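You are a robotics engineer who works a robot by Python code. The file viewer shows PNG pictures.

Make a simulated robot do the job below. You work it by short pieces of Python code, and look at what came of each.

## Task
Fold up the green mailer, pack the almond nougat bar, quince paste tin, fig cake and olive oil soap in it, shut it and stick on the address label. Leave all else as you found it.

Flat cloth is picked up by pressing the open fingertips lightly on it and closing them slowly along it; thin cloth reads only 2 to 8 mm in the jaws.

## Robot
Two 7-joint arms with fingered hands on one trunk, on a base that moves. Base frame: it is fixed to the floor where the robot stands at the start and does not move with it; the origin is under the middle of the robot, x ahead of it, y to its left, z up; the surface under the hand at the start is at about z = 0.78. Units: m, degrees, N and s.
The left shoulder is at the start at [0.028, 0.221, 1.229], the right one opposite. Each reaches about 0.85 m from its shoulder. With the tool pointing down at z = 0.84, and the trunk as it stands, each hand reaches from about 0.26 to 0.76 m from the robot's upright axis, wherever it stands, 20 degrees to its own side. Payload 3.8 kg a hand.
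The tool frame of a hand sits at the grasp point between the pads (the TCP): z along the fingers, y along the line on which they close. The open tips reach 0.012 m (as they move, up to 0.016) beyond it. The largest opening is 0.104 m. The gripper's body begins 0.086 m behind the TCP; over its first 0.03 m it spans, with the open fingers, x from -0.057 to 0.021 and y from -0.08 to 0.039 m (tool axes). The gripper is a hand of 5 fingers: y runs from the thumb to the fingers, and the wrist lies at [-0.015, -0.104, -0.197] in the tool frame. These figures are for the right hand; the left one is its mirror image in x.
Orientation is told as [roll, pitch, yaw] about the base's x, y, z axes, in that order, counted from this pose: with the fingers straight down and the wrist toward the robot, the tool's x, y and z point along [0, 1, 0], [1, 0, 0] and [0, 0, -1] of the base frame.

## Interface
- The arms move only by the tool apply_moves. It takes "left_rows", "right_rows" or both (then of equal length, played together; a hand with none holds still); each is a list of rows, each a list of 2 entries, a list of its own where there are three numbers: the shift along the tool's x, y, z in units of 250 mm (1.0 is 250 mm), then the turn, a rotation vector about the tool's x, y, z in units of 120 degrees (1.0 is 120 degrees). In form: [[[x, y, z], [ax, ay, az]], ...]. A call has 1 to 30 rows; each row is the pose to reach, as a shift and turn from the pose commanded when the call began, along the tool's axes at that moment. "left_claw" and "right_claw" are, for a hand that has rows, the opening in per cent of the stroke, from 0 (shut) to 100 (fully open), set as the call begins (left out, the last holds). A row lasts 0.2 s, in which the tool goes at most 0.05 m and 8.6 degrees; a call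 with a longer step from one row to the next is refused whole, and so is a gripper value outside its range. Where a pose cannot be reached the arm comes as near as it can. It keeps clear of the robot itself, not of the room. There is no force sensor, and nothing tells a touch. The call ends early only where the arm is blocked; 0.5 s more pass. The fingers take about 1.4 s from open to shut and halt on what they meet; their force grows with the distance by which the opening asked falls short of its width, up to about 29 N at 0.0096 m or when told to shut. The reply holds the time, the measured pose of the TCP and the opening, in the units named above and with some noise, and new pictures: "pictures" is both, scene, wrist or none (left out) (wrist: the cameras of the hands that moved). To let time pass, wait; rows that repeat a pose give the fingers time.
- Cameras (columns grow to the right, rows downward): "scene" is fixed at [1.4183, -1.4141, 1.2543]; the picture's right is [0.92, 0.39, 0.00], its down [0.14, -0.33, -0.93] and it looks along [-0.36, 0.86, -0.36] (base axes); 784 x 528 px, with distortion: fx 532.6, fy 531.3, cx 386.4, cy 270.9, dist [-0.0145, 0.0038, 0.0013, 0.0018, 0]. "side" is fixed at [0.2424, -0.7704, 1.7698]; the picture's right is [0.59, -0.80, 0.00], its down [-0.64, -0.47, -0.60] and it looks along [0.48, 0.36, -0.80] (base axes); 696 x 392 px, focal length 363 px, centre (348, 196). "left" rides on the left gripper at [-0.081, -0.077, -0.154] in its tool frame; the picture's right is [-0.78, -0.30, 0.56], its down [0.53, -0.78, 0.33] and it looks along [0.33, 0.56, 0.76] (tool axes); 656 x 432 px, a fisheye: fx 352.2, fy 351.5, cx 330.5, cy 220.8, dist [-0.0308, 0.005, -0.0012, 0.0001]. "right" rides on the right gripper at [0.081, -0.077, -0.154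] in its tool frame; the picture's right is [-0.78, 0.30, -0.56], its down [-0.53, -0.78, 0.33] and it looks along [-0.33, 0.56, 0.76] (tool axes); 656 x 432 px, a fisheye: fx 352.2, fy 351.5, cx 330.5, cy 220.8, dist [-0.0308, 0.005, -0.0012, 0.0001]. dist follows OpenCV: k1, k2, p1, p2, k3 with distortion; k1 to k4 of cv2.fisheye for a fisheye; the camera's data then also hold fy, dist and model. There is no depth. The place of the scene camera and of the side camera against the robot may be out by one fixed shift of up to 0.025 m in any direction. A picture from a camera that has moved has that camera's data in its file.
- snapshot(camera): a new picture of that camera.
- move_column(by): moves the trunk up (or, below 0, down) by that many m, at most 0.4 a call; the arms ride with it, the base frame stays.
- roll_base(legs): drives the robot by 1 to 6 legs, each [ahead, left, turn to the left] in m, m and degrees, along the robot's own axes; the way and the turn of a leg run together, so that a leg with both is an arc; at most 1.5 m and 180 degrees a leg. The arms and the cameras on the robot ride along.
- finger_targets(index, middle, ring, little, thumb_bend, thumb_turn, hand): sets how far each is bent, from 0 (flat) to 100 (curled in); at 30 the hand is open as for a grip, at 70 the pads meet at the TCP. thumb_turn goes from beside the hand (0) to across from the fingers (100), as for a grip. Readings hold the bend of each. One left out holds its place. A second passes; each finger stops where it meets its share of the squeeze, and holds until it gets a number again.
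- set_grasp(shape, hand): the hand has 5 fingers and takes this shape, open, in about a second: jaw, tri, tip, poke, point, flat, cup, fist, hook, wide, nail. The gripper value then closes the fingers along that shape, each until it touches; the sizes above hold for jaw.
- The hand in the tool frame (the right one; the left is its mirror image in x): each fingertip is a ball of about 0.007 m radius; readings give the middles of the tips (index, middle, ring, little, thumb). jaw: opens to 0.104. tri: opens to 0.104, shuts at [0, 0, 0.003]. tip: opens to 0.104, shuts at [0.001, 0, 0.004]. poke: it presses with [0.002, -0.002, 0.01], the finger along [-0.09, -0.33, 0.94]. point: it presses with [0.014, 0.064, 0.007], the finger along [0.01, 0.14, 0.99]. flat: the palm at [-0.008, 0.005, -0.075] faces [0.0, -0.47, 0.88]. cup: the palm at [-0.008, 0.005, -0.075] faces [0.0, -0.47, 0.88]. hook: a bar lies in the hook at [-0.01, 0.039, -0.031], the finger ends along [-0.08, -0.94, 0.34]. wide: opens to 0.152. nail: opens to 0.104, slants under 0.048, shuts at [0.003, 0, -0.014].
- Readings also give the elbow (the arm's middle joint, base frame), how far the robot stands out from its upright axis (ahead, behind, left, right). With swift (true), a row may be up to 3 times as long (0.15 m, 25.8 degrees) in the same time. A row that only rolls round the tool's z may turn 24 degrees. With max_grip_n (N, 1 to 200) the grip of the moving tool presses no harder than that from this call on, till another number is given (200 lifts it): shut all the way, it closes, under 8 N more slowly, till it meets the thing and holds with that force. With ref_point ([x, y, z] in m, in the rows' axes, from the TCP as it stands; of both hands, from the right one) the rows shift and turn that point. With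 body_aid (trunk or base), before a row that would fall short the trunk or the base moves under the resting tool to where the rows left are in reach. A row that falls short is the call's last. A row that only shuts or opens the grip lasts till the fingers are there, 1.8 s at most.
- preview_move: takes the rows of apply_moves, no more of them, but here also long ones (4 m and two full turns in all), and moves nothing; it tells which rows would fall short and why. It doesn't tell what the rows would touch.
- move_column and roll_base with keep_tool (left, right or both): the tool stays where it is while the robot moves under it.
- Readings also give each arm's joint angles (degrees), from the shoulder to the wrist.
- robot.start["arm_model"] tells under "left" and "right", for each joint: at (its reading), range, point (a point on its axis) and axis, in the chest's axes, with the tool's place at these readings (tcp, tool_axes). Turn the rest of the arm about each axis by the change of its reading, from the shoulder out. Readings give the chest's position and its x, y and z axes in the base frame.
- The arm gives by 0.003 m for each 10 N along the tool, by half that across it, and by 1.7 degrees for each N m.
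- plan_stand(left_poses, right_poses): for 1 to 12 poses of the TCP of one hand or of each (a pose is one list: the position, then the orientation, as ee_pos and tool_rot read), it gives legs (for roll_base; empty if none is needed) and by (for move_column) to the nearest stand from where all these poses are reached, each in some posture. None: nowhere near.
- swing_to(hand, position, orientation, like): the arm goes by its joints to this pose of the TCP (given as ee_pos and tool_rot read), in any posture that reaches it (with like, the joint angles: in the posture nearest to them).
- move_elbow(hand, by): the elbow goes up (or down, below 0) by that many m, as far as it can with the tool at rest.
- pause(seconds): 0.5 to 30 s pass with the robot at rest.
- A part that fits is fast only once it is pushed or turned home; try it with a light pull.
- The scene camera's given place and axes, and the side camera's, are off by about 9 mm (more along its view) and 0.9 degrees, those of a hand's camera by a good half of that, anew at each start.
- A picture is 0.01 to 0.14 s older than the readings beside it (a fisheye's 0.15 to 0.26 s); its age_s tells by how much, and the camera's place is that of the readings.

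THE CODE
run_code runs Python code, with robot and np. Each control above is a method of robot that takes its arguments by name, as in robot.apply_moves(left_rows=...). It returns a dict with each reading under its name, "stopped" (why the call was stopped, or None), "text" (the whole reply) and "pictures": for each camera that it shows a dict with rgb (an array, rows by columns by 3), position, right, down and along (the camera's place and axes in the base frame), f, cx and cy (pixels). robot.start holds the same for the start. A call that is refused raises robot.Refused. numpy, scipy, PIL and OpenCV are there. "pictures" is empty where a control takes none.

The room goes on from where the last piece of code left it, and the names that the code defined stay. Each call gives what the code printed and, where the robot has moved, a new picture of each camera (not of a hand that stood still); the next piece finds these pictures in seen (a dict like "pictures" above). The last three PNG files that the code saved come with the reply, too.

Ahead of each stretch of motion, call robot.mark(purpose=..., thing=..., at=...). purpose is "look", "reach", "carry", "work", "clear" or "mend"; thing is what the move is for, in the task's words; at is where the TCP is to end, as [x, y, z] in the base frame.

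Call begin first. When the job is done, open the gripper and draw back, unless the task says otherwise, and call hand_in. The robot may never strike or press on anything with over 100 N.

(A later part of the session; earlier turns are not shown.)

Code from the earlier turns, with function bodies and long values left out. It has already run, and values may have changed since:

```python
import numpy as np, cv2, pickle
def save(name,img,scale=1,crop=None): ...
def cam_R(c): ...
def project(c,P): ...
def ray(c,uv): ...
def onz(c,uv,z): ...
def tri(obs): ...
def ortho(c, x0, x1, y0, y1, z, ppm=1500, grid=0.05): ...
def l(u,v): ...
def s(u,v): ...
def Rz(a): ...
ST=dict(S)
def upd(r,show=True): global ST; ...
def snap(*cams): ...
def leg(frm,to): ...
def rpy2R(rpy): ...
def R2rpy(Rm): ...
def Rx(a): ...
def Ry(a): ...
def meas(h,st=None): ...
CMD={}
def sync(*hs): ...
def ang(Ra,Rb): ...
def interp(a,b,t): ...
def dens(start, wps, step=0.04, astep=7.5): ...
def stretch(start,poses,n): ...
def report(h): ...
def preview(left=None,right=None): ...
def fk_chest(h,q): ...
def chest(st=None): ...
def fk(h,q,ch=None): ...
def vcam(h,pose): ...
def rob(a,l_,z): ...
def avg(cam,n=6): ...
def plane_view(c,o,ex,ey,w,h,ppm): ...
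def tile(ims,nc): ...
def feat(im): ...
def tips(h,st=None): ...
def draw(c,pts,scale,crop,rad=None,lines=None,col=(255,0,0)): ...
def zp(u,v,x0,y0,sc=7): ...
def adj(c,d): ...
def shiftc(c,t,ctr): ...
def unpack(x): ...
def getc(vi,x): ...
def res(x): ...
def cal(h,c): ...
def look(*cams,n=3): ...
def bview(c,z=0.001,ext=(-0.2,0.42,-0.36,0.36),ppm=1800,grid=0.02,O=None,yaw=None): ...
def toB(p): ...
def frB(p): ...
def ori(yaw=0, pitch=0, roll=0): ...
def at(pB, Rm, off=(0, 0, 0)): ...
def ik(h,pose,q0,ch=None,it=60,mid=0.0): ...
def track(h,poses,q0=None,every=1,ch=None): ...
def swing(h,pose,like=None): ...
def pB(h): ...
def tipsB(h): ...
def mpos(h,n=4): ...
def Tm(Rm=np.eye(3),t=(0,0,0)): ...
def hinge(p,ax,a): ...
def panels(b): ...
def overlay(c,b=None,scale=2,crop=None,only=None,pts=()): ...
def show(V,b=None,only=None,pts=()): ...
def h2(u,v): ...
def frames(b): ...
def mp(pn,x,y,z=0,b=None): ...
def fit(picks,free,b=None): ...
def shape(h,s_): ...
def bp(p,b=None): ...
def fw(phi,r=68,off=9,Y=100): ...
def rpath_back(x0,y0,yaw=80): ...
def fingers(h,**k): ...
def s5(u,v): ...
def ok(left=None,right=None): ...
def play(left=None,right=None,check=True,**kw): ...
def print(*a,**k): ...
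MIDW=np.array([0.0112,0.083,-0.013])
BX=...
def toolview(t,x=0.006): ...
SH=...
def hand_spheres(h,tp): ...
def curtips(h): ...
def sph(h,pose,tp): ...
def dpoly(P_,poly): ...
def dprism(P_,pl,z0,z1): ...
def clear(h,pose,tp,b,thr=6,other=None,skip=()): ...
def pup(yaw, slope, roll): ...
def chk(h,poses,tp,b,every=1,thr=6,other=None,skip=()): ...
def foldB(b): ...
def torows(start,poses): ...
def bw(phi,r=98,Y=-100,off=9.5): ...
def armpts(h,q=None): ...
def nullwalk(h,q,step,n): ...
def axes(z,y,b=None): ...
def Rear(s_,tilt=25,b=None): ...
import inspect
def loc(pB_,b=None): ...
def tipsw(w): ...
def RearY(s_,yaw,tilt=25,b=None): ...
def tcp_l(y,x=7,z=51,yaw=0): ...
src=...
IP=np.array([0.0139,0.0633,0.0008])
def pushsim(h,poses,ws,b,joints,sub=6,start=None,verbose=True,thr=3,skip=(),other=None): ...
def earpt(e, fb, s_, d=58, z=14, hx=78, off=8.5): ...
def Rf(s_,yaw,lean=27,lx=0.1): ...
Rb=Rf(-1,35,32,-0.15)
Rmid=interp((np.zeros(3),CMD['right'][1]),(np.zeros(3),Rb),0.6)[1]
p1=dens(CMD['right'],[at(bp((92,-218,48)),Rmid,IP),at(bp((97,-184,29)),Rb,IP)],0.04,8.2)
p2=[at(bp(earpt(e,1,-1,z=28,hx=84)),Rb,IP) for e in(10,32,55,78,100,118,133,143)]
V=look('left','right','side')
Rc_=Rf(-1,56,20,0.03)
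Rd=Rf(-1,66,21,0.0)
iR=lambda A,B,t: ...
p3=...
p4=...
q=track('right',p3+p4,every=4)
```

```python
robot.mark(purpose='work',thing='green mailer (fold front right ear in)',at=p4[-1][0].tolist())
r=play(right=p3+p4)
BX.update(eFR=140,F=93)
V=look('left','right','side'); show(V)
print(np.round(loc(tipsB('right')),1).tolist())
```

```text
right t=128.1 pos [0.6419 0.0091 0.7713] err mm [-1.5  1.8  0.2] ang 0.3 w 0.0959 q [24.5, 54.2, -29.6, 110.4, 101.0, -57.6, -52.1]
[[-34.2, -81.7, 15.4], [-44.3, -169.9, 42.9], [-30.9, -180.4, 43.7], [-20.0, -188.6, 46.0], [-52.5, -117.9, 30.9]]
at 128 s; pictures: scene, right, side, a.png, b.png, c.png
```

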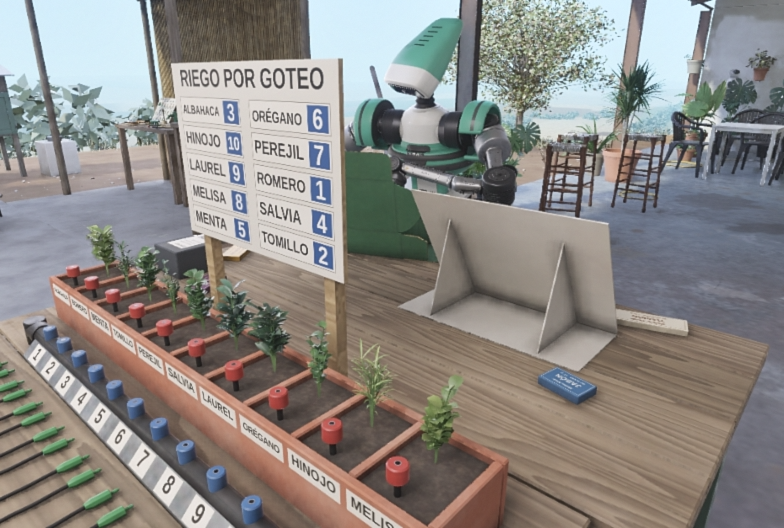

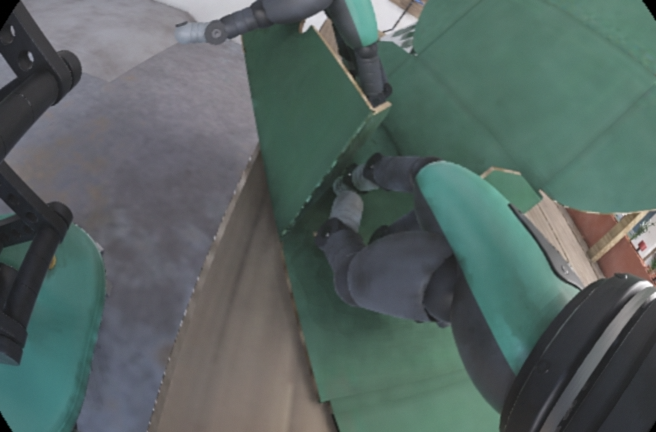

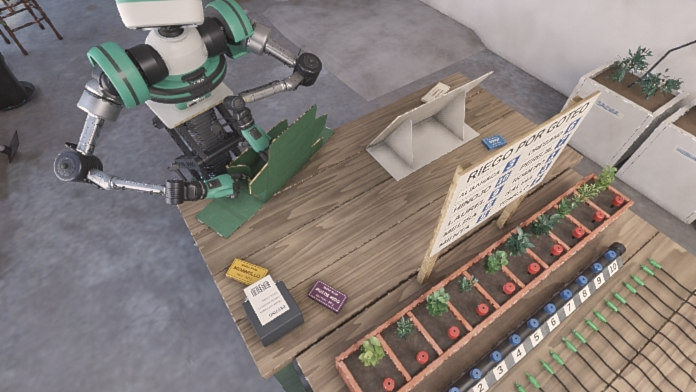

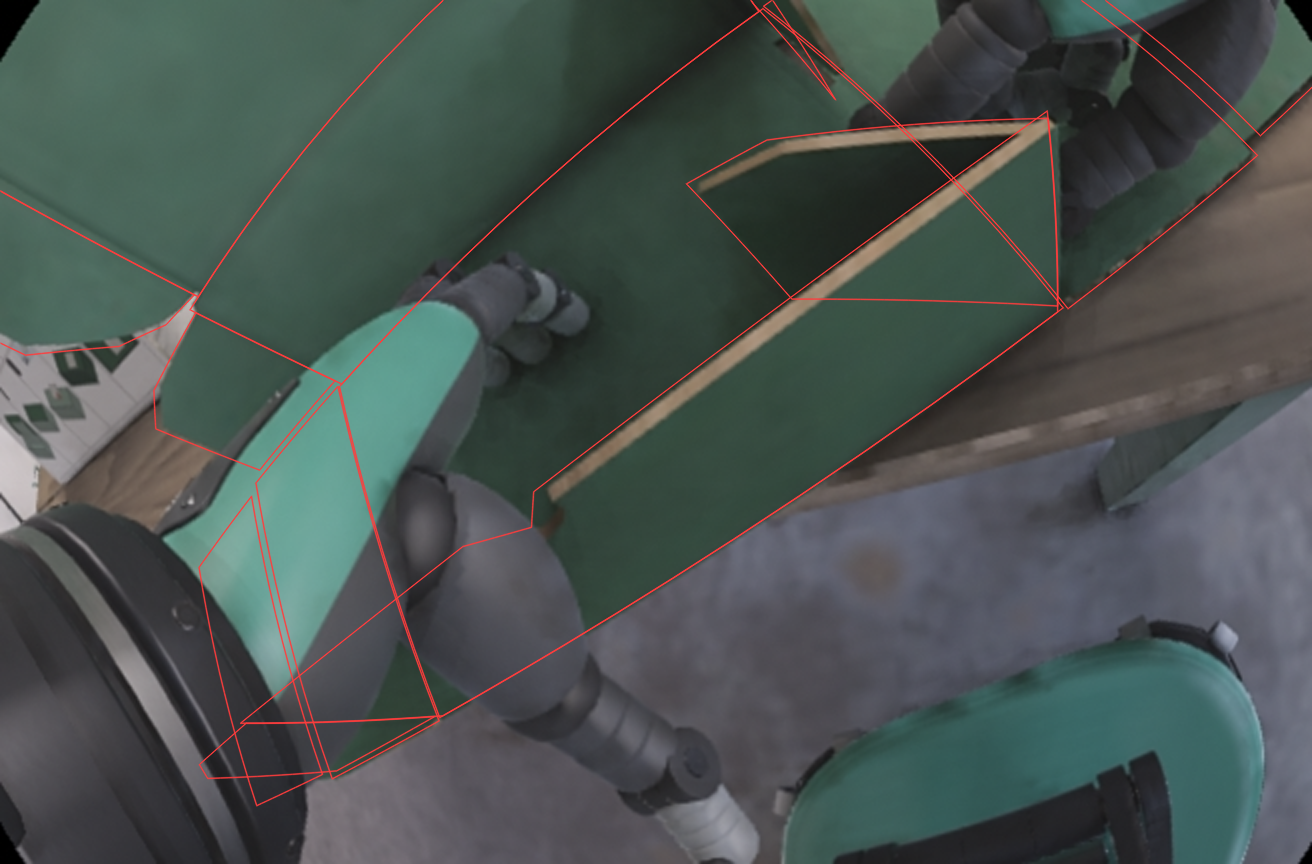

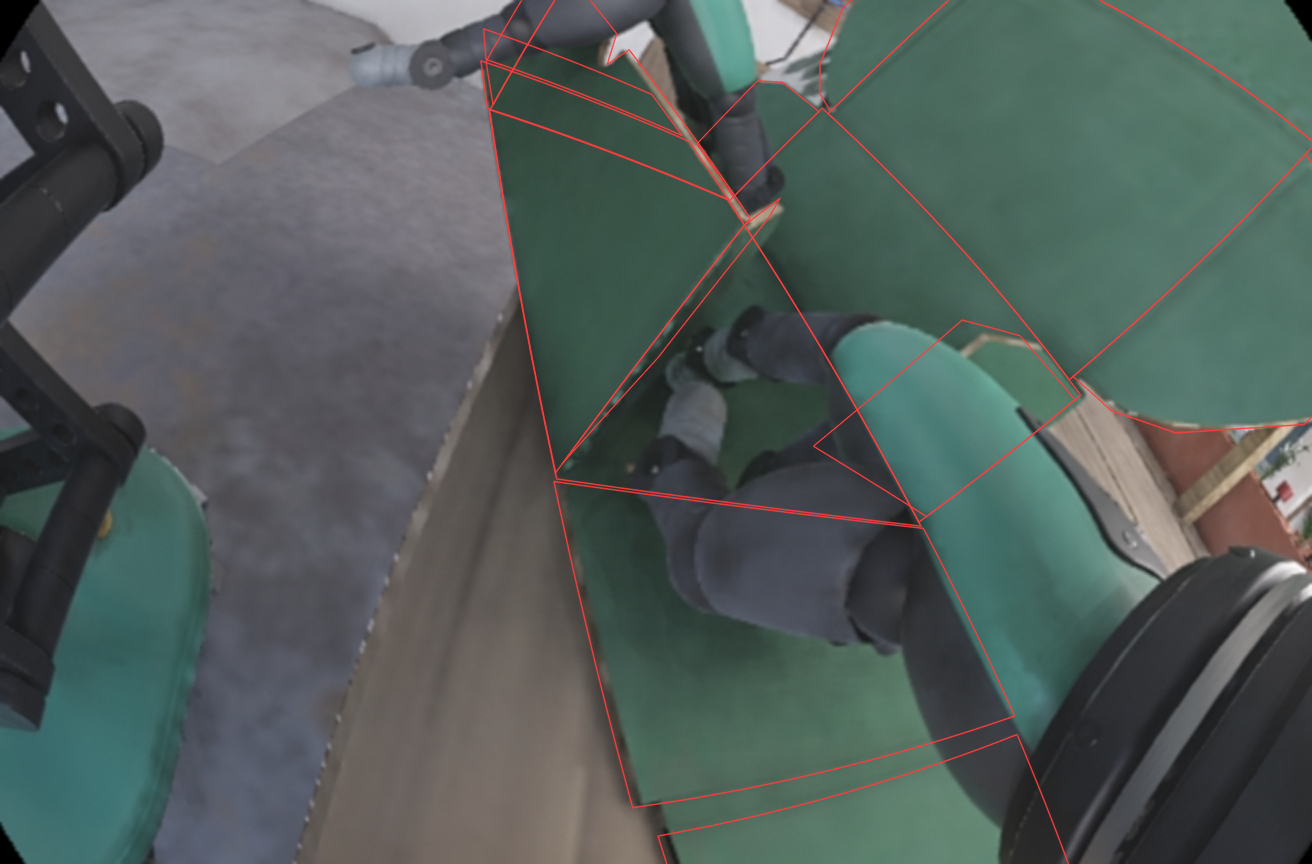

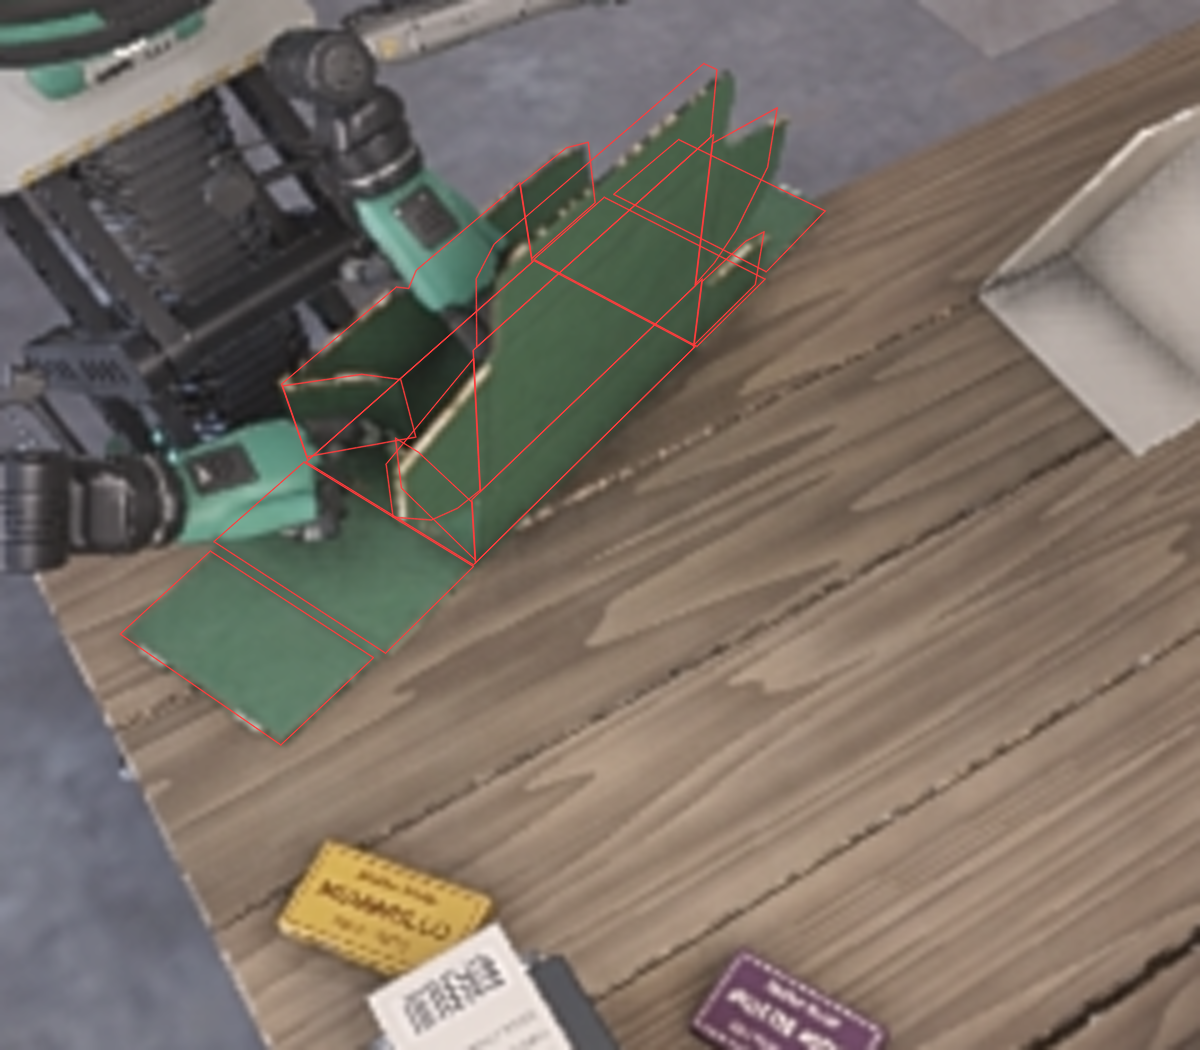

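```python
BX.update(eFR=93,eBR=90,F=92,Bk=77)
from scipy.optimize import fsolve
def sidept(s_,r,s,phi=0,off=0,x=0):
    # point of the side flap (local mm), r from the base hinge, off on its outer face
    b={**BX,'x':0,'y':0,'yaw':0,'sL':s,'sR':s,'iL':phi,'iR':phi}; sd='L' if s_>0 else 'R'
    return mp(('s' if r<=85 else 'i')+sd,x,s_*(123+r),-off,b)
def rollpose(s_,phi,w,b,s=88,x=-8,yaw=90,pitch=None,dt=None):
    # thumb on the outer wall, middle finger on the inner panel
    tp=tipsw(w); Tt=tp[4]; Ft=tp[1]; D=np.hypot(*(Ft-Tt)[1:]); a0=np.degrees(np.arctan2(-(Ft-Tt)[2],(Ft-Tt)[1]))
    pit=90-phi/2 if pitch is None else pitch
    def eq(v):
        t=sidept(s_,min(v[0],85),s,phi,8.7)+0; f=sidept(s_,92+max(v[1],0.1),s,phi,8.7); d=f-t
        return [-s_*d[1]-D*np.cos(np.radians(pit+a0)),d[2]-D*np.sin(np.radians(pit+a0))]
    v=fsolve(eq,[55,28]); t=sidept(s_,v[0],s,phi,8.7,x)
    Rm=ori(b['yaw']-s_*yaw,pit); off=Tt/1000*[-s_,1,1]
    return at(bp(t,b),Rm,off),v
for by,bx_,by_ in((10.4,-73,-45),(-8,-60,-55)):
    bT={**BX,'x':bx_,'y':by_,'yaw':by}
    print('box yaw',by)
    P_=[]
    for phi,pit in((30,72),(50,63),(70,54),(90,45),(110,35),(130,25),(145,17),(155,12)):
        ps,v=rollpose(-1,phi,40,bT,pitch=pit); P_.append(ps)
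        bb={**bT,'sR':88,'iR':phi}
        lh=at(bp((12,14,10),bT),Rz(by-10.4)@CMD['left'][1],MIDW)
        print(phi,np.round(v),np.round(loc(toB(ps[0])*1000,bT)),clear('right',ps,tipsw(40),bb,5,other=(lh,'wide')),{k:v for k,v in clear('left',lh,'wide',bb,15).items() if 'iR' in k})
    track('right',P_)
```

```text
box yaw 10.4
30 [75. 35.] [  -8. -131.  106.] {'thumbT/sR': 0, 'middleT/iR': 0, 'indexT/iR': 1, 'ringT/iR': 4} {}
50 [69. 29.] [  -8. -126.   99.] {'thumbT/sR': 0, 'indexT/iR': 0, 'middleT/iR': 0, 'ringT/iR': 4} {}
70 [66. 27.] [  -8. -122.   94.] {'thumbT/sR': 0, 'indexT/iR': 0, 'middleT/iR': 0, 'ringT/iR': 4} {}
90 [63. 28.] [  -8. -118.   88.] {'thumbT/sR': 0, 'indexT/iR': 0, 'middleT/iR': 0, 'ringT/iR': 3} {}
110 [58. 31.] [  -8. -114.   81.] {'thumbT/sR': 0, 'indexT/iR': 0, 'middleT/iR': 0, 'ringT/iR': 3, 'thumb2/sR': 5} {}
130 [49. 40.] [  -8. -110.   68.] {'thumbT/sR': 0, 'indexT/iR': 0, 'middleT/iR': 0, 'ringT/iR': 2, 'thumb2/sR': 4} {}
145 [36. 54.] [  -8. -108.   51.] {'thumbT/sR': 0, 'indexT/iR': 0, 'middleT/iR': 0, 'ringT/iR': 2, 'thumb2/sR': 3, 'index2/iR': 4} {}
155 [16. 73.] [  -8. -106.   29.] {'thumbT/sR': 0, 'indexT/iR': 0, 'middleT/iR': 0, 'ringT/iR': 2, 'thumb2/sR': 3, 'index2/iR': 4} {}
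0 [  38   33  -19   65  146 -101  -91] err 0.0000 elbow [-329. -374.  113.] wrist [  -3. -389.   67.]
1 [ 38  37 -20  70 141 -97 -90] err 0.0000 elbow [-331. -388.  122.] wrist [  -3. -388.   95.]
2 [ 39  40 -22  76 136 -93 -87] err 0.0000 elbow [-333. -400.  132.] wrist [  -4. -381.  125.]
3 [ 40  43 -24  81 130 -90 -84] err 0.0000 elbow [-333. -411.  142.] wrist [  -6. -370.  154.]
4 [ 43  45 -27  86 123 -87 -80] err 0.0000 elbow [-331. -420.  154.] wrist [ -10. -351.  182.]
5 [ 45  47 -31  91 116 -85 -76] err 0.0000 elbow [-326. -425.  163.] wrist [ -14. -327.  203.]
6 [ 47  47 -35  93 109 -84 -73] err 0.0000 elbow [-322. -425.  168.] wrist [ -18. -305.  209.]
7 [ 48  47 -38  94 103 -82 -71] err 0.0000 elbow [-320. -423.  167.] wrist [ -21. -289.  201.]
box yaw -8
30 [75. 35.] [  -8. -131.  106.] {'thumbT/sR': 0, 'middleT/iR': 0, 'indexT/iR': 1, 'ringT/iR': 4} {}
50 [69. 29.] [  -8. -126.   99.] {'thumbT/sR': 0, 'indexT/iR': 0, 'middleT/iR': 0, 'ringT/iR': 4} {}
70 [66. 27.] [  -8. -122.   94.] {'thumbT/sR': 0, 'indexT/iR': 0, 'middleT/iR': 0, 'ringT/iR': 4} {}
90 [63. 28.] [  -8. -118.   88.] {'thumbT/sR': 0, 'indexT/iR': 0, 'middleT/iR': 0, 'ringT/iR': 3} {}
110 [58. 31.] [  -8. -114.   81.] {'thumbT/sR': 0, 'indexT/iR': 0, 'middleT/iR': 0, 'ringT/iR': 3, 'thumb2/sR': 5} {}
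130 [49. 40.] [  -8. -110.   68.] {'thumbT/sR': 0, 'indexT/iR': 0, 'middleT/iR': 0, 'ringT/iR': 2, 'thumb2/sR': 4} {}
145 [36. 54.] [  -8. -108.   51.] {'thumbT/sR': 0, 'indexT/iR': 0, 'middleT/iR': 0, 'ringT/iR': 2, 'thumb2/sR': 3, 'index2/iR': 4} {}
155 [16. 73.] [  -8. -106.   29.] {'thumbT/sR': 0, 'indexT/iR': 0, 'middleT/iR': 0, 'ringT/iR': 2, 'thumb2/sR': 3, 'index2/iR': 4} {}
0 [ 13  40  -5  90 149 -79 -95] err 0.0000 elbow [-430. -407.   98.] wrist [-102. -403.   67.]
1 [ 13  44  -6  94 145 -75 -92] err 0.0000 elbow [-430. -424.  114.] wrist [-102. -402.   95.]
2 [ 14  49  -8  99 139 -70 -88] err 0.0000 elbow [-427. -440.  132.] wrist [-101. -396.  125.]
3 [ 16  54 -11 103 134 -66 -83] err 0.0001 elbow [-421. -455.  151.] wrist [ -99. -384.  154.]
4 [ 21  59 -16 106 126 -63 -75] err 0.0001 elbow [-410. -466.  171.] wrist [ -97. -366.  182.]
5 [ 28  61 -23 109 117 -62 -66] err 0.0001 elbow [-395. -471.  186.] wrist [ -93. -341.  203.]
6 [ 33  61 -29 110 108 -63 -59] err 0.0000 elbow [-382. -469.  190.] wrist [ -90. -319.  209.]
7 [ 36  59 -33 110 101 -63 -56] err 0.0000 elbow [-374. -464.  186.] wrist [ -88. -303.  201.]
at 128 s; pictures: none, as the robot has not moved
```

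```python
def carry(pose,b0,b1):
    # pose moved rigidly with the box from b0 to b1
    Rr=Rz(b1['yaw']-b0['yaw']); p=loc(toB(pose[0])*1000,b0); return frB(bp(p,b1)/1000),Rr@pose[1]
def bmix(b0,b1,t): return {k:b0[k]+(b1[k]-b0[k])*t for k in b0}
bT={**BX,'x':-66,'y':-47,'yaw':0}
ts=[0,0,0.08,0.25,0.45,0.65,0.83,0.95,1,1]
bl=[bmix(BX,bT,t) for t in ts]
lp=[carry(CMD['left'],BX,b_) for b_ in bl]
Rl1=ori(60,64)
R0_=CMD['right'][1]
pts=[(-26,-100,18),(-22,-135,27),(-26,-172,38),(-32,-208,46),(-39,-244,48),(-46,-278,42),(-54,-306,30),(-61,-322,10),(-64,-322,-12),(-63,-314,-20)]
rp=[at(bp(p,b_),iR(R0_,Rl1,t),IP) for p,b_,t in zip(pts,bl,[0.02,.1,.22,.36,.5,.64,.78,.9,1,1])]
a=CMD['right']
for ps in rp: print(round(np.linalg.norm(ps[0]-a[0])*1000),round(ang(ps[1],a[1]),1),end=' | '); a=ps
chk('right',rp,'point',lambda i:bl[i],thr=10,other=[(p,'wide') for p in lp])
ql=track('left',lp,every=9); qr=track('right',rp,every=3)
def polar(s_,r,a,x): return (x,s_*(123+r*np.cos(np.radians(a))),2+r*np.sin(np.radians(a)))
lift=[at(bp((-56,-294,-21),bT),Rl1,IP),at(bp((-50,-277,-16),bT),Rl1,IP)]
for r_,a_,x_,yw,pt_ in((151,3,-49,60,64),(149,15,-47,60,64),(147,29,-43,62,64),(145,44,-38,65,64),(143,59,-33,68,64),(141,74,-28,71,64),(140,88,-24,74,64),(140,98,-20,76,64)):
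    lift.append(at(bp(polar(-1,r_,a_,x_),bT),ori(yw,pt_),IP))
b_=dict(bT); bs=[]
for ps in lift:
    n_,P_,r_=sph('right',ps,'point')
    tipa=np.degrees(np.arctan2(*(lambda p:(p[2]-2,-p[1]-123))(loc(toB(ps[0]+ps[1]@IP)*1000,bT))))
    for s__ in np.arange(max(0,min(tipa-14,85)),110,0.5):
        b_['sR']=s__; b_['iR']=35*min(s__,41)/41
        pn=panels(b_); d=dpoly(P_,pn['iR'])-r_-1
        tl=frames(b_)['iR']; below=(np.linalg.inv(tl)@np.r_[toB(ps[0]+ps[1]@IP)*1000,1])[2]<0
        if d.min()>=0 and below: break
    print(round(b_['sR']),round(b_['iR']),n_[d.argmin()],clear('right',ps,'point',b_,10,other=(lp[-1],'wide'),skip=('iR',)),{k:v for k,v in clear('left',lp[-1],'wide',b_,20).items() if 'R' in k})
track('right',lift,qr,every=3)
```

```text
21 1.0 | 34 4.0 | 41 5.9 | 46 6.9 | 48 6.9 | 46 6.9 | 41 6.9 | 32 5.9 | 25 5.0 | 11 0.0 | right 0 {'index2/eFR': -8, 'index1/eFR': -5, 'indexT/base': 8, 'thumbT/eFR': 8, 'indexT/eFR': 9, 'indexT/table': 10}
right 1 {'indexT/eFR': 9}
0 [  70   33  -82  128   39 -101   95] err 0.0000 elbow [-241.  356.  192.] wrist [-221.   28.  225.]
9 [ 73  23 -83 117  41 -97  86] err 0.0000 elbow [-217.  306.  194.] wrist [-198.  -21.  225.]
0 [ 25  54 -28 107 104 -59 -56] err 0.0000 elbow [-398. -451.  153.] wrist [-102. -306.  141.]
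3 [  3  60  -4  97 132 -63 -86] err 0.0002 elbow [-456. -472.  171.] wrist [-134. -450.  110.]
6 [   0   50    6   67  147  -87 -109] err 0.0000 elbow [-472. -449.  138.] wrist [-201. -587.   10.]
9 [  12   42    1   42  147 -101 -121] err 0.0003 elbow [-432. -416.  106.] wrist [-230. -593.  -84.]
0 0 index2 {} {}
0 0 index2 {'indexT/table': 7} {}
6 5 index2 {'indexT/table': 7} {}
14 12 indexT {} {}
24 21 indexT {} {}
35 30 indexT {} {}
49 35 indexT {} {}
64 35 indexT {} {}
79 35 indexT {} {}
88 35 indexT {} {}
0 [  10   40    2   48  148  -97 -120] err 0.0000 elbow [-441. -411.  101.] wrist [-223. -573.  -85.]
3 [  -3   43    8   72  152  -85 -113] err 0.0000 elbow [-488. -425.  113.] wrist [-214. -546.  -23.]
6 [  -3   47    8   91  152  -75 -102] err 0.0000 elbow [-485. -439.  127.] wrist [-166. -488.   61.]
9 [  9  45  -6  95 147 -69 -97] err 0.0000 elbow [-445. -426.  114.] wrist [-119. -401.   77.]
at 128 s; pictures: none, as the robot has not moved
```

```python
Rl1=ori(55,63)
rp=[at(bp(p,b_),iR(R0_,Rl1,t),IP) for p,b_,t in zip(pts,bl,[0.02,.1,.22,.36,.5,.64,.78,.9,1,1])]
rp[-1]=at(bp((-65,-318,-18),bT),Rl1,IP); rp[-2]=at(bp((-65,-321,-8),bT),Rl1,IP)
chk('right',rp,'point',lambda i:bl[i],thr=8)
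robot.mark(purpose='work',thing='green mailer (slide right flap over the table edge)',at=lp[-1][0].tolist())
r=play(left=lp,right=rp)
BX.update(bT)
V=look('left','right','side'); show(V,pts=[(-199,-293,1),(0,-324,1),(-100,-305,1),(100,-343,1)])
print(np.round(loc(tipsB('right')),1).tolist()[0],np.round(loc(tipsB('left')),1).tolist())
```

```text
right 0 {'index2/eFR': -8, 'index1/eFR': -5, 'indexT/base': 8, 'thumbT/eFR': 8}
left t=130.6 pos [0.7284 0.0275 0.7929] err mm [ 1.2 -1.1  4.9] ang 2.4 w 0.1517 q [73.6, 22.5, -83.7, 118.7, 39.0, -97.9, 87.8]
right t=130.6 pos [0.3716 0.074  0.7073] err mm [-0.   0.5  2.3] ang 0.2 w 0.0959 q [3.9, 36.7, 16.0, 52.3, 140.7, -96.6, -116.3]
[-65.9, -319.4, -16.4] [[8.5, 2.0, 12.4], [9.3, 15.9, 12.0], [11.9, 35.2, 15.6], [10.6, 52.9, 36.8], [-153.7, 11.6, 44.7]]
at 131 s; pictures: scene, right, left, side, a.png, b.png, c.png
```

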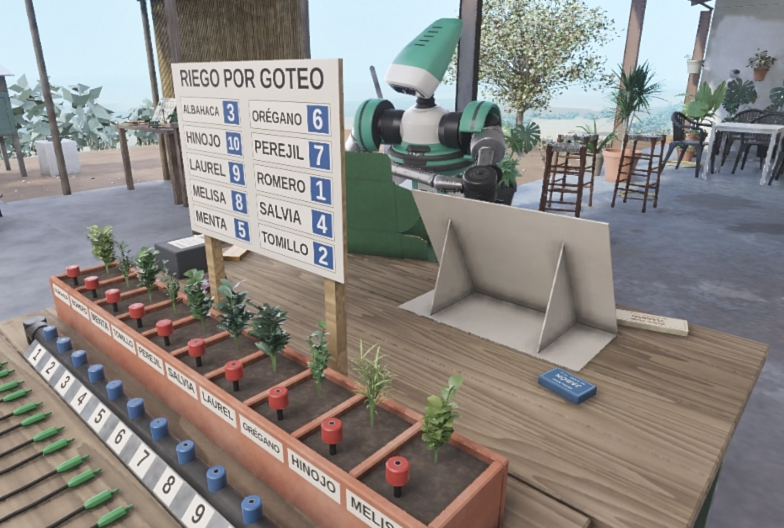

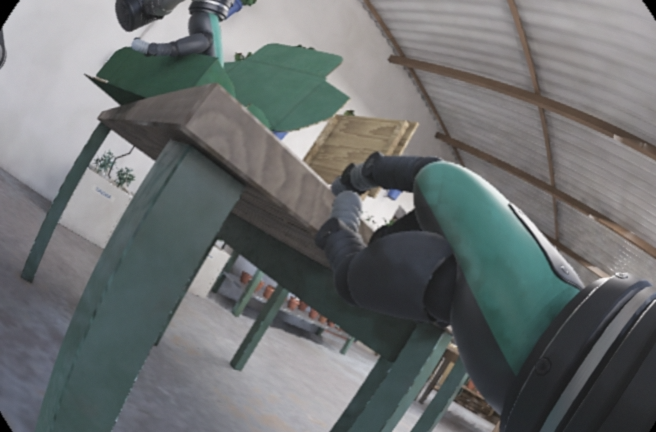

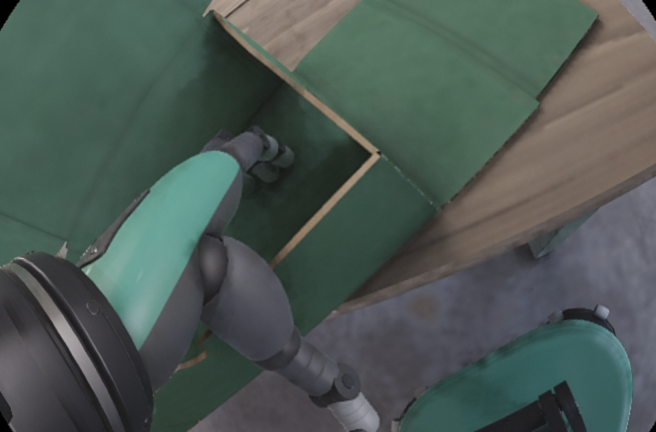

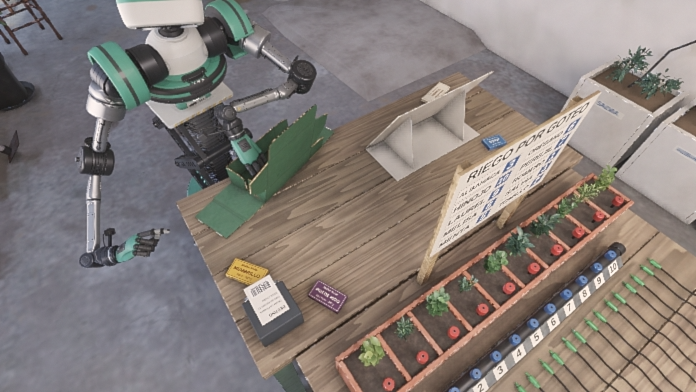

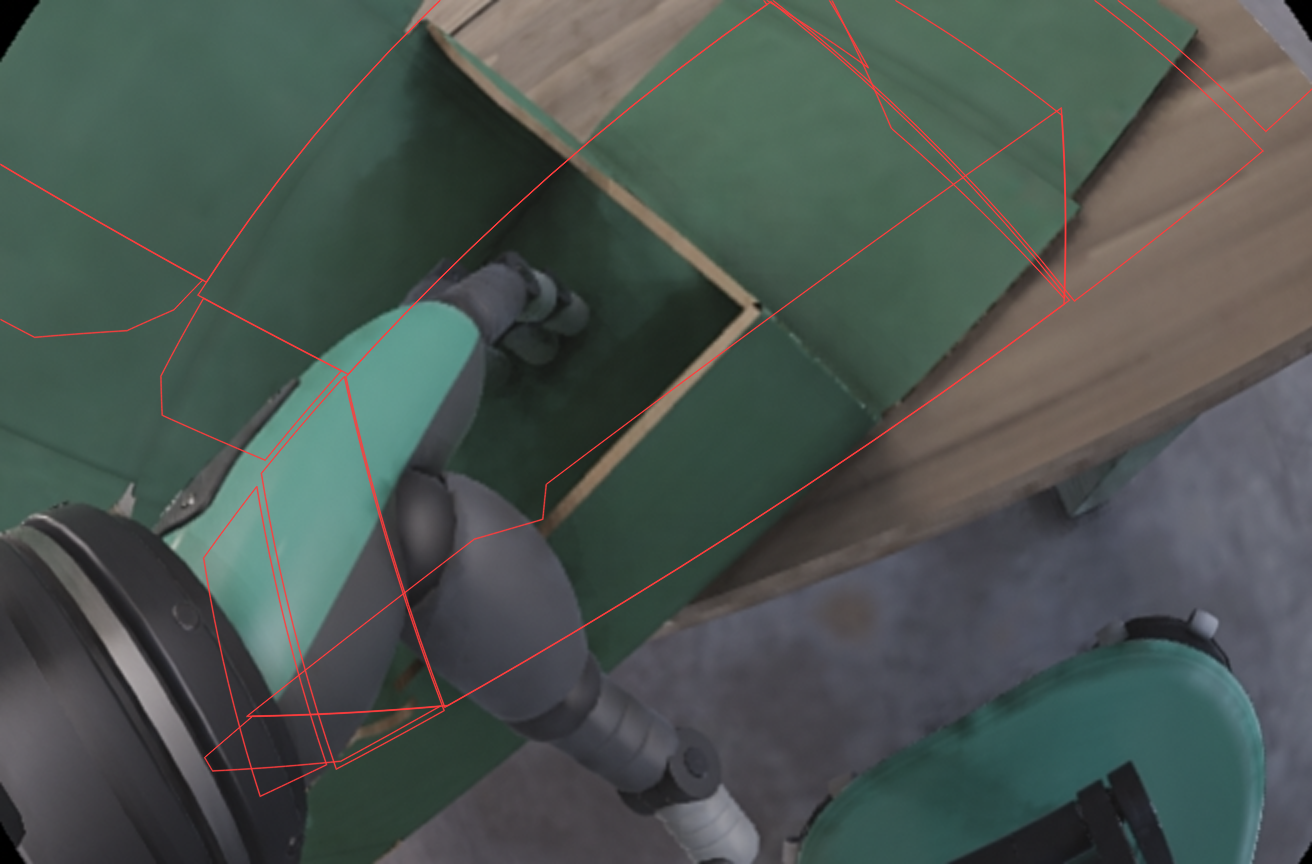

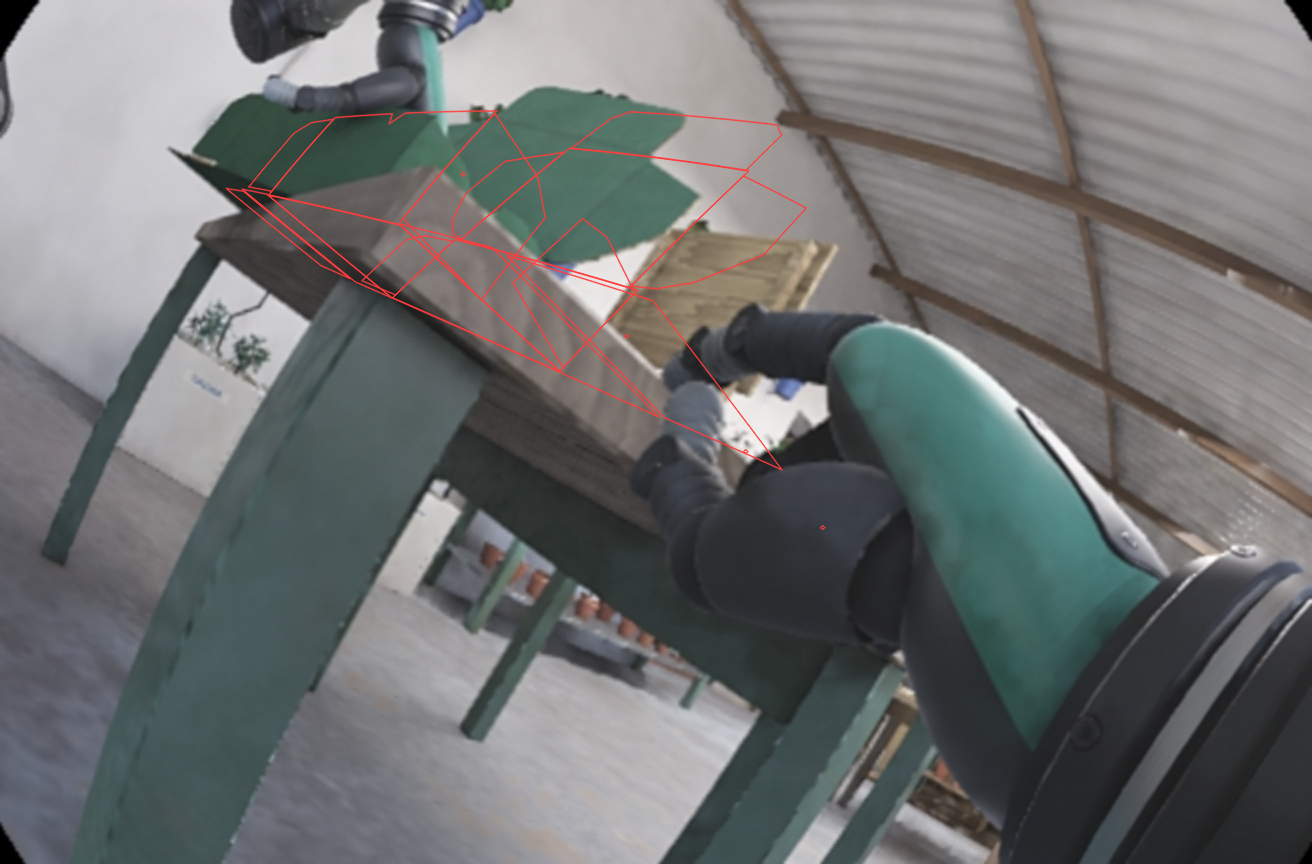

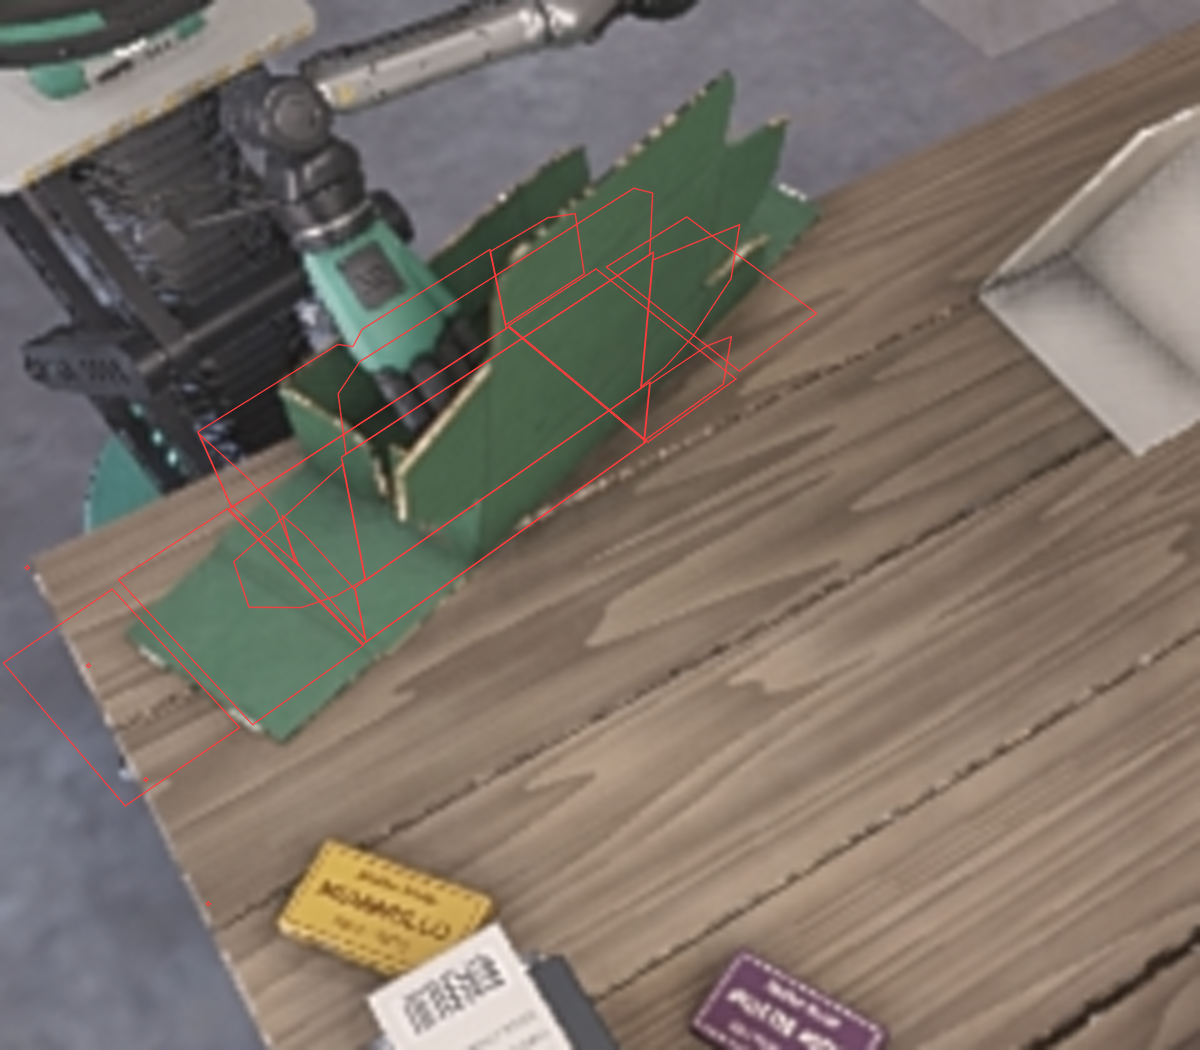

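```python
BX.update(x=-87,y=27,yaw=10.4)
Lc,Rc,Sc=V['left'],V['right'],V['side']
picks=[(Lc,h2(1078,209),'sR',(-80,-208)),(Lc,h2(1197,33),'iR',(-74,-296)),(Lc,h2(755,306),'F',(-163,-120)),(Lc,h2(884,417),'sR',(-80,-123)),(Lc,h2(428,25),'Bk',(162,-120)),
(Sc,s5(282,742),'iR',(74,-296)),(Sc,s5(126,634),'iR',(-74,-296)),(Sc,s5(821,211),'iL',(74,296)),(Sc,s5(786,119),'dL',(284,186)),(Sc,s5(400,470),'dR',(284,-186)),(Sc,s5(283,385),'F',(-163,-120))]
b1=fit(picks,['x','y','yaw','F','Bk'])
BX.update(b1)
show({'left':Lc,'side':Sc})
print(np.round(loc(tipsB('left')),1).tolist(), np.round(loc(pB('left')),1))
print(clear('left',meas('left'),curtips('left'),BX,15))
```

```text
{'x': -86.5, 'y': 27.8, 'yaw': 11.0, 'F': 91.5, 'Bk': 77.1} res [ 2.1 -2.7  2.3 -1.6 -0.9  0.8 -0.   0.2 -4.7 -2.8  0.9  0.7 -0.5  0.5  0.5 -0.6 -0.2 -1.7  0.1  0.  -0.5 -0.3]
[[14.6, -77.0, 12.4], [18.0, -63.5, 12.0], [24.2, -45.1, 15.6], [26.3, -27.4, 36.8], [-142.8, -36.6, 44.7]] [-65.4 -53.7  13.9]
{'thumb1/F': 0, 'middleT/base': 1, 'indexT/base': 2, 'middleT/table': 3, 'indexT/table': 4, 'ringT/base': 5, 'ringT/table': 7, 'index2/base': 9, 'middle2/base': 10, 'index2/table': 11, 'middle2/table': 12, 'ring2/base': 13}
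at 131 s; pictures: a.png, b.png
```

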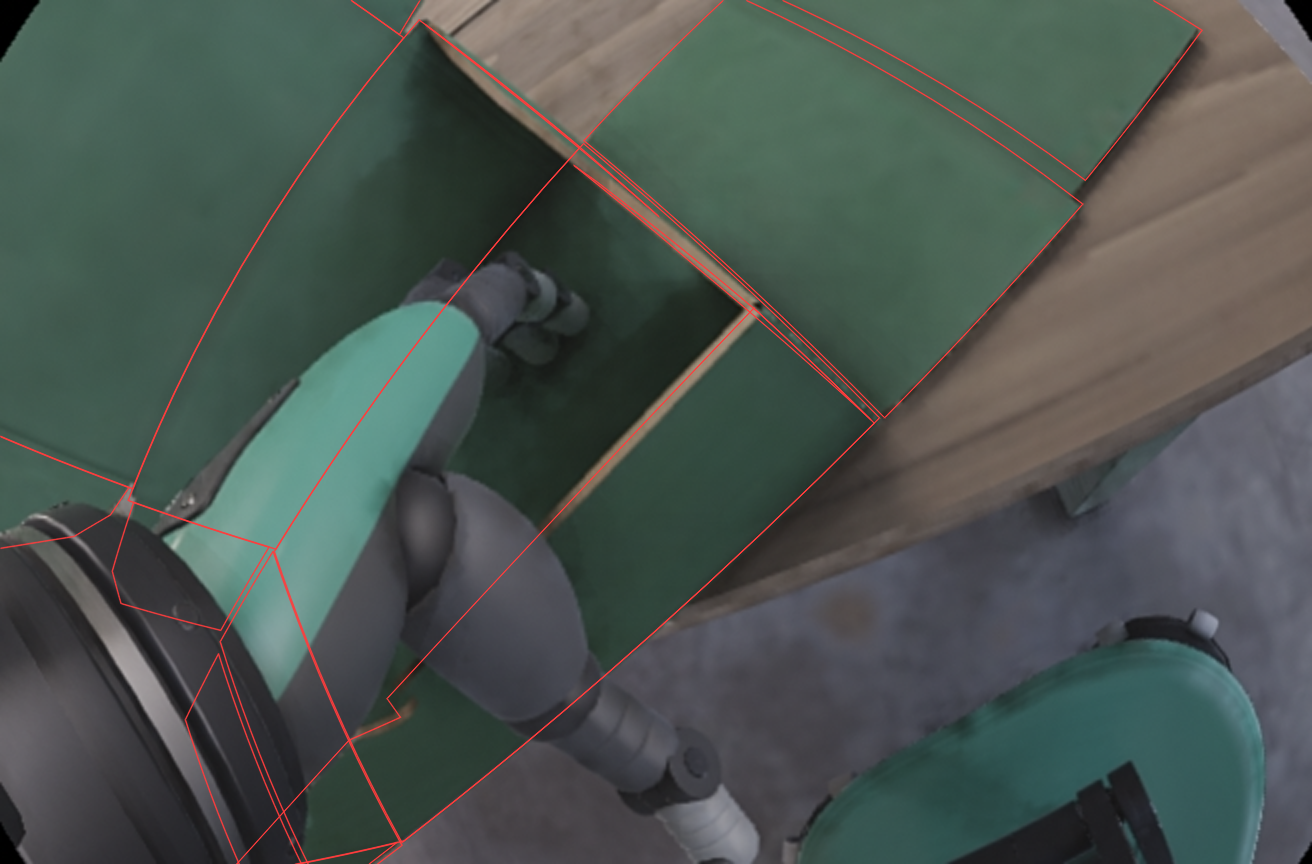

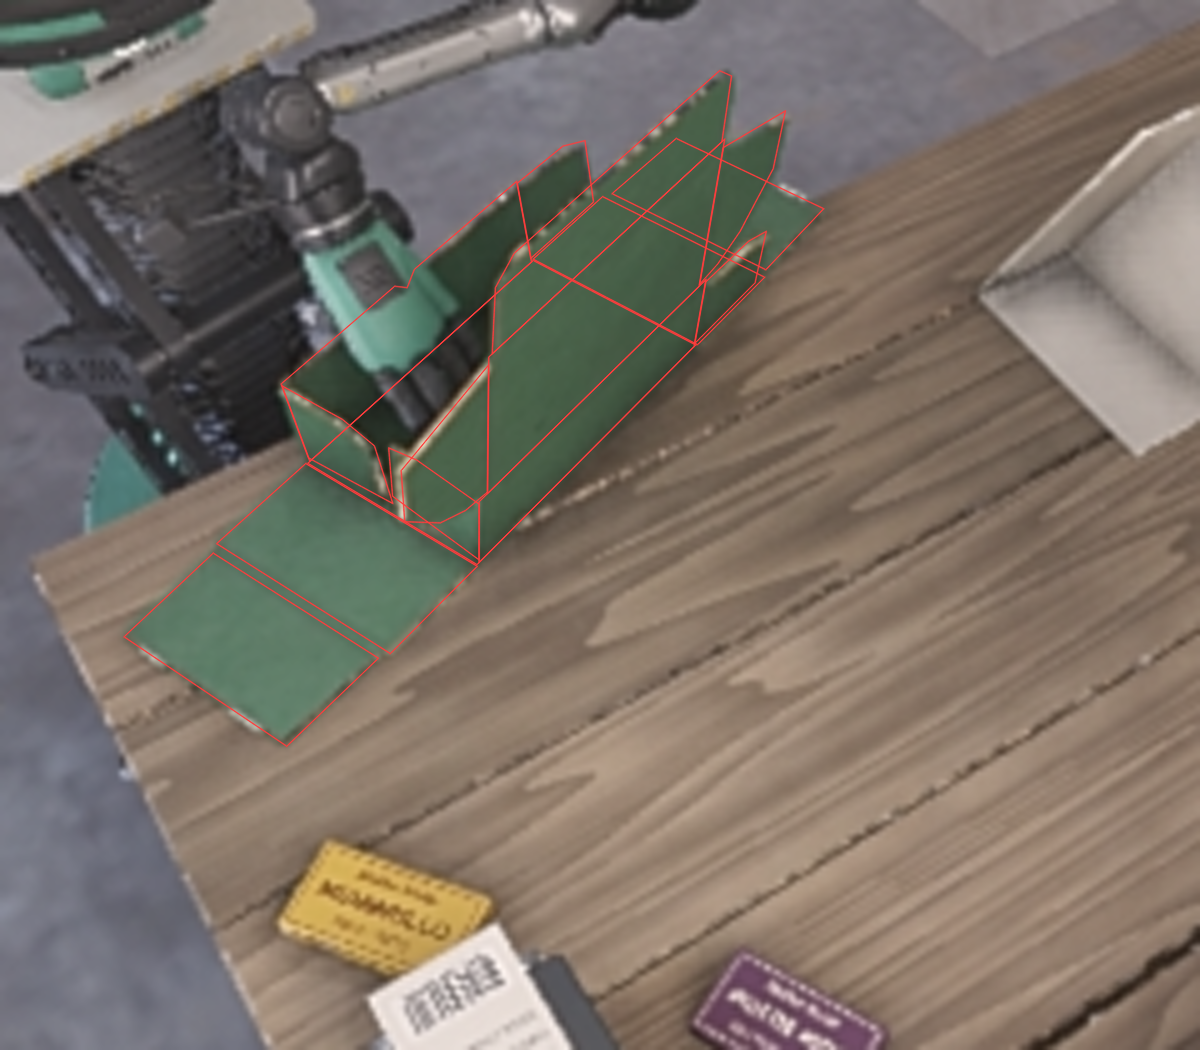

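```python
Rg=ori(BX['yaw'],-2)
g=at(bp((-76.5,18,44)),Rg)
l1=dens(CMD['left'],[(CMD['left'][0]+[0,0,0.02],CMD['left'][1]),at(bp((-72,-15,46)),iR(CMD['left'][1],Rg,0.55)),g],0.04,8)
chk('left',l1,'wide',BX,thr=8); print(clear('left',g,tipsw(10),BX,8))
bT={**BX,'x':-66,'y':-47,'yaw':0}
l2=[carry(g,BX,bmix(BX,bT,t)) for t in (0.12,0.35,0.62,0.87,1)]
track('left',l1+l2,every=2)
for phi in(35,60,90,110,130): print(phi,clear('left',l2[-1],tipsw(3),{**bT,'sR':91,'iR':phi},25,skip=('F',)))
```

```text
{'indexT/F': 3, 'ringT/F': 3, 'middleT/F': 3, 'littleT/F': 4, 'thumbT/F': 4, 'little2/F': 6, 'thumb2/F': 7, 'index2/F': 7, 'middle2/F': 8}
0 [ 75  22 -81 118  43 -99  86] err 0.0000 elbow [-213.  305.  200.] wrist [-198.  -21.  245.]
2 [  75   28  -82  129   38 -106   95] err 0.0000 elbow [-221.  331.  204.] wrist [-235.    6.  254.]
4 [  74   31  -85  134   32 -109  101] err 0.0001 elbow [-230.  347.  203.] wrist [-261.   22.  245.]
6 [  75   27  -85  130   32 -106   97] err 0.0000 elbow [-219.  327.  205.] wrist [-250.    2.  245.]
8 [  76   24  -86  126   33 -103   93] err 0.0001 elbow [-212.  312.  207.] wrist [-240.  -14.  245.]
35 {}
60 {}
90 {}
110 {}
130 {}
at 131 s; pictures: none, as the robot has not moved
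```

```python
robot.mark(purpose='reach',thing='green mailer (front wall)',at=g[0].tolist())
r=play(left=l1)
r=play(left=[g],lc=0,max_grip_n=24)
print(ST['left_bend'],np.round(curtips('left'),1).tolist(),np.round(loc(tipsB('left')),1).tolist())
V=look('left','side'); show(V)
```

```text
left t=132.1 pos [0.7984 0.0425 0.821 ] err mm [-1.  0. -2.] ang 0.2 w 0.1517 q [72.9, 32.2, -85.0, 135.7, 31.0, -109.8, 102.5]
left t=137.6 pos [0.7982 0.0426 0.8211] err mm [-1.2  0.1 -1.9] ang 0.2 w 0.0001 q [72.9, 32.1, -85.0, 135.6, 31.2, -109.8, 102.3]
[70.0, 71.0, 71.0, 71.0, 70.0, 100.0] [[6.1, 3.7, 4.0], [-10.7, 4.0, 4.5], [-26.4, 4.4, 1.1], [-43.1, 3.8, -12.3], [-0.3, -10.0, 3.0]] [[-73.1, 10.6, 38.0], [-72.9, 27.4, 37.4], [-72.3, 43.2, 40.7], [-72.4, 59.9, 54.1], [-86.8, 17.1, 39.5]]
at 138 s; pictures: scene, left, side, a.png, b.png
```

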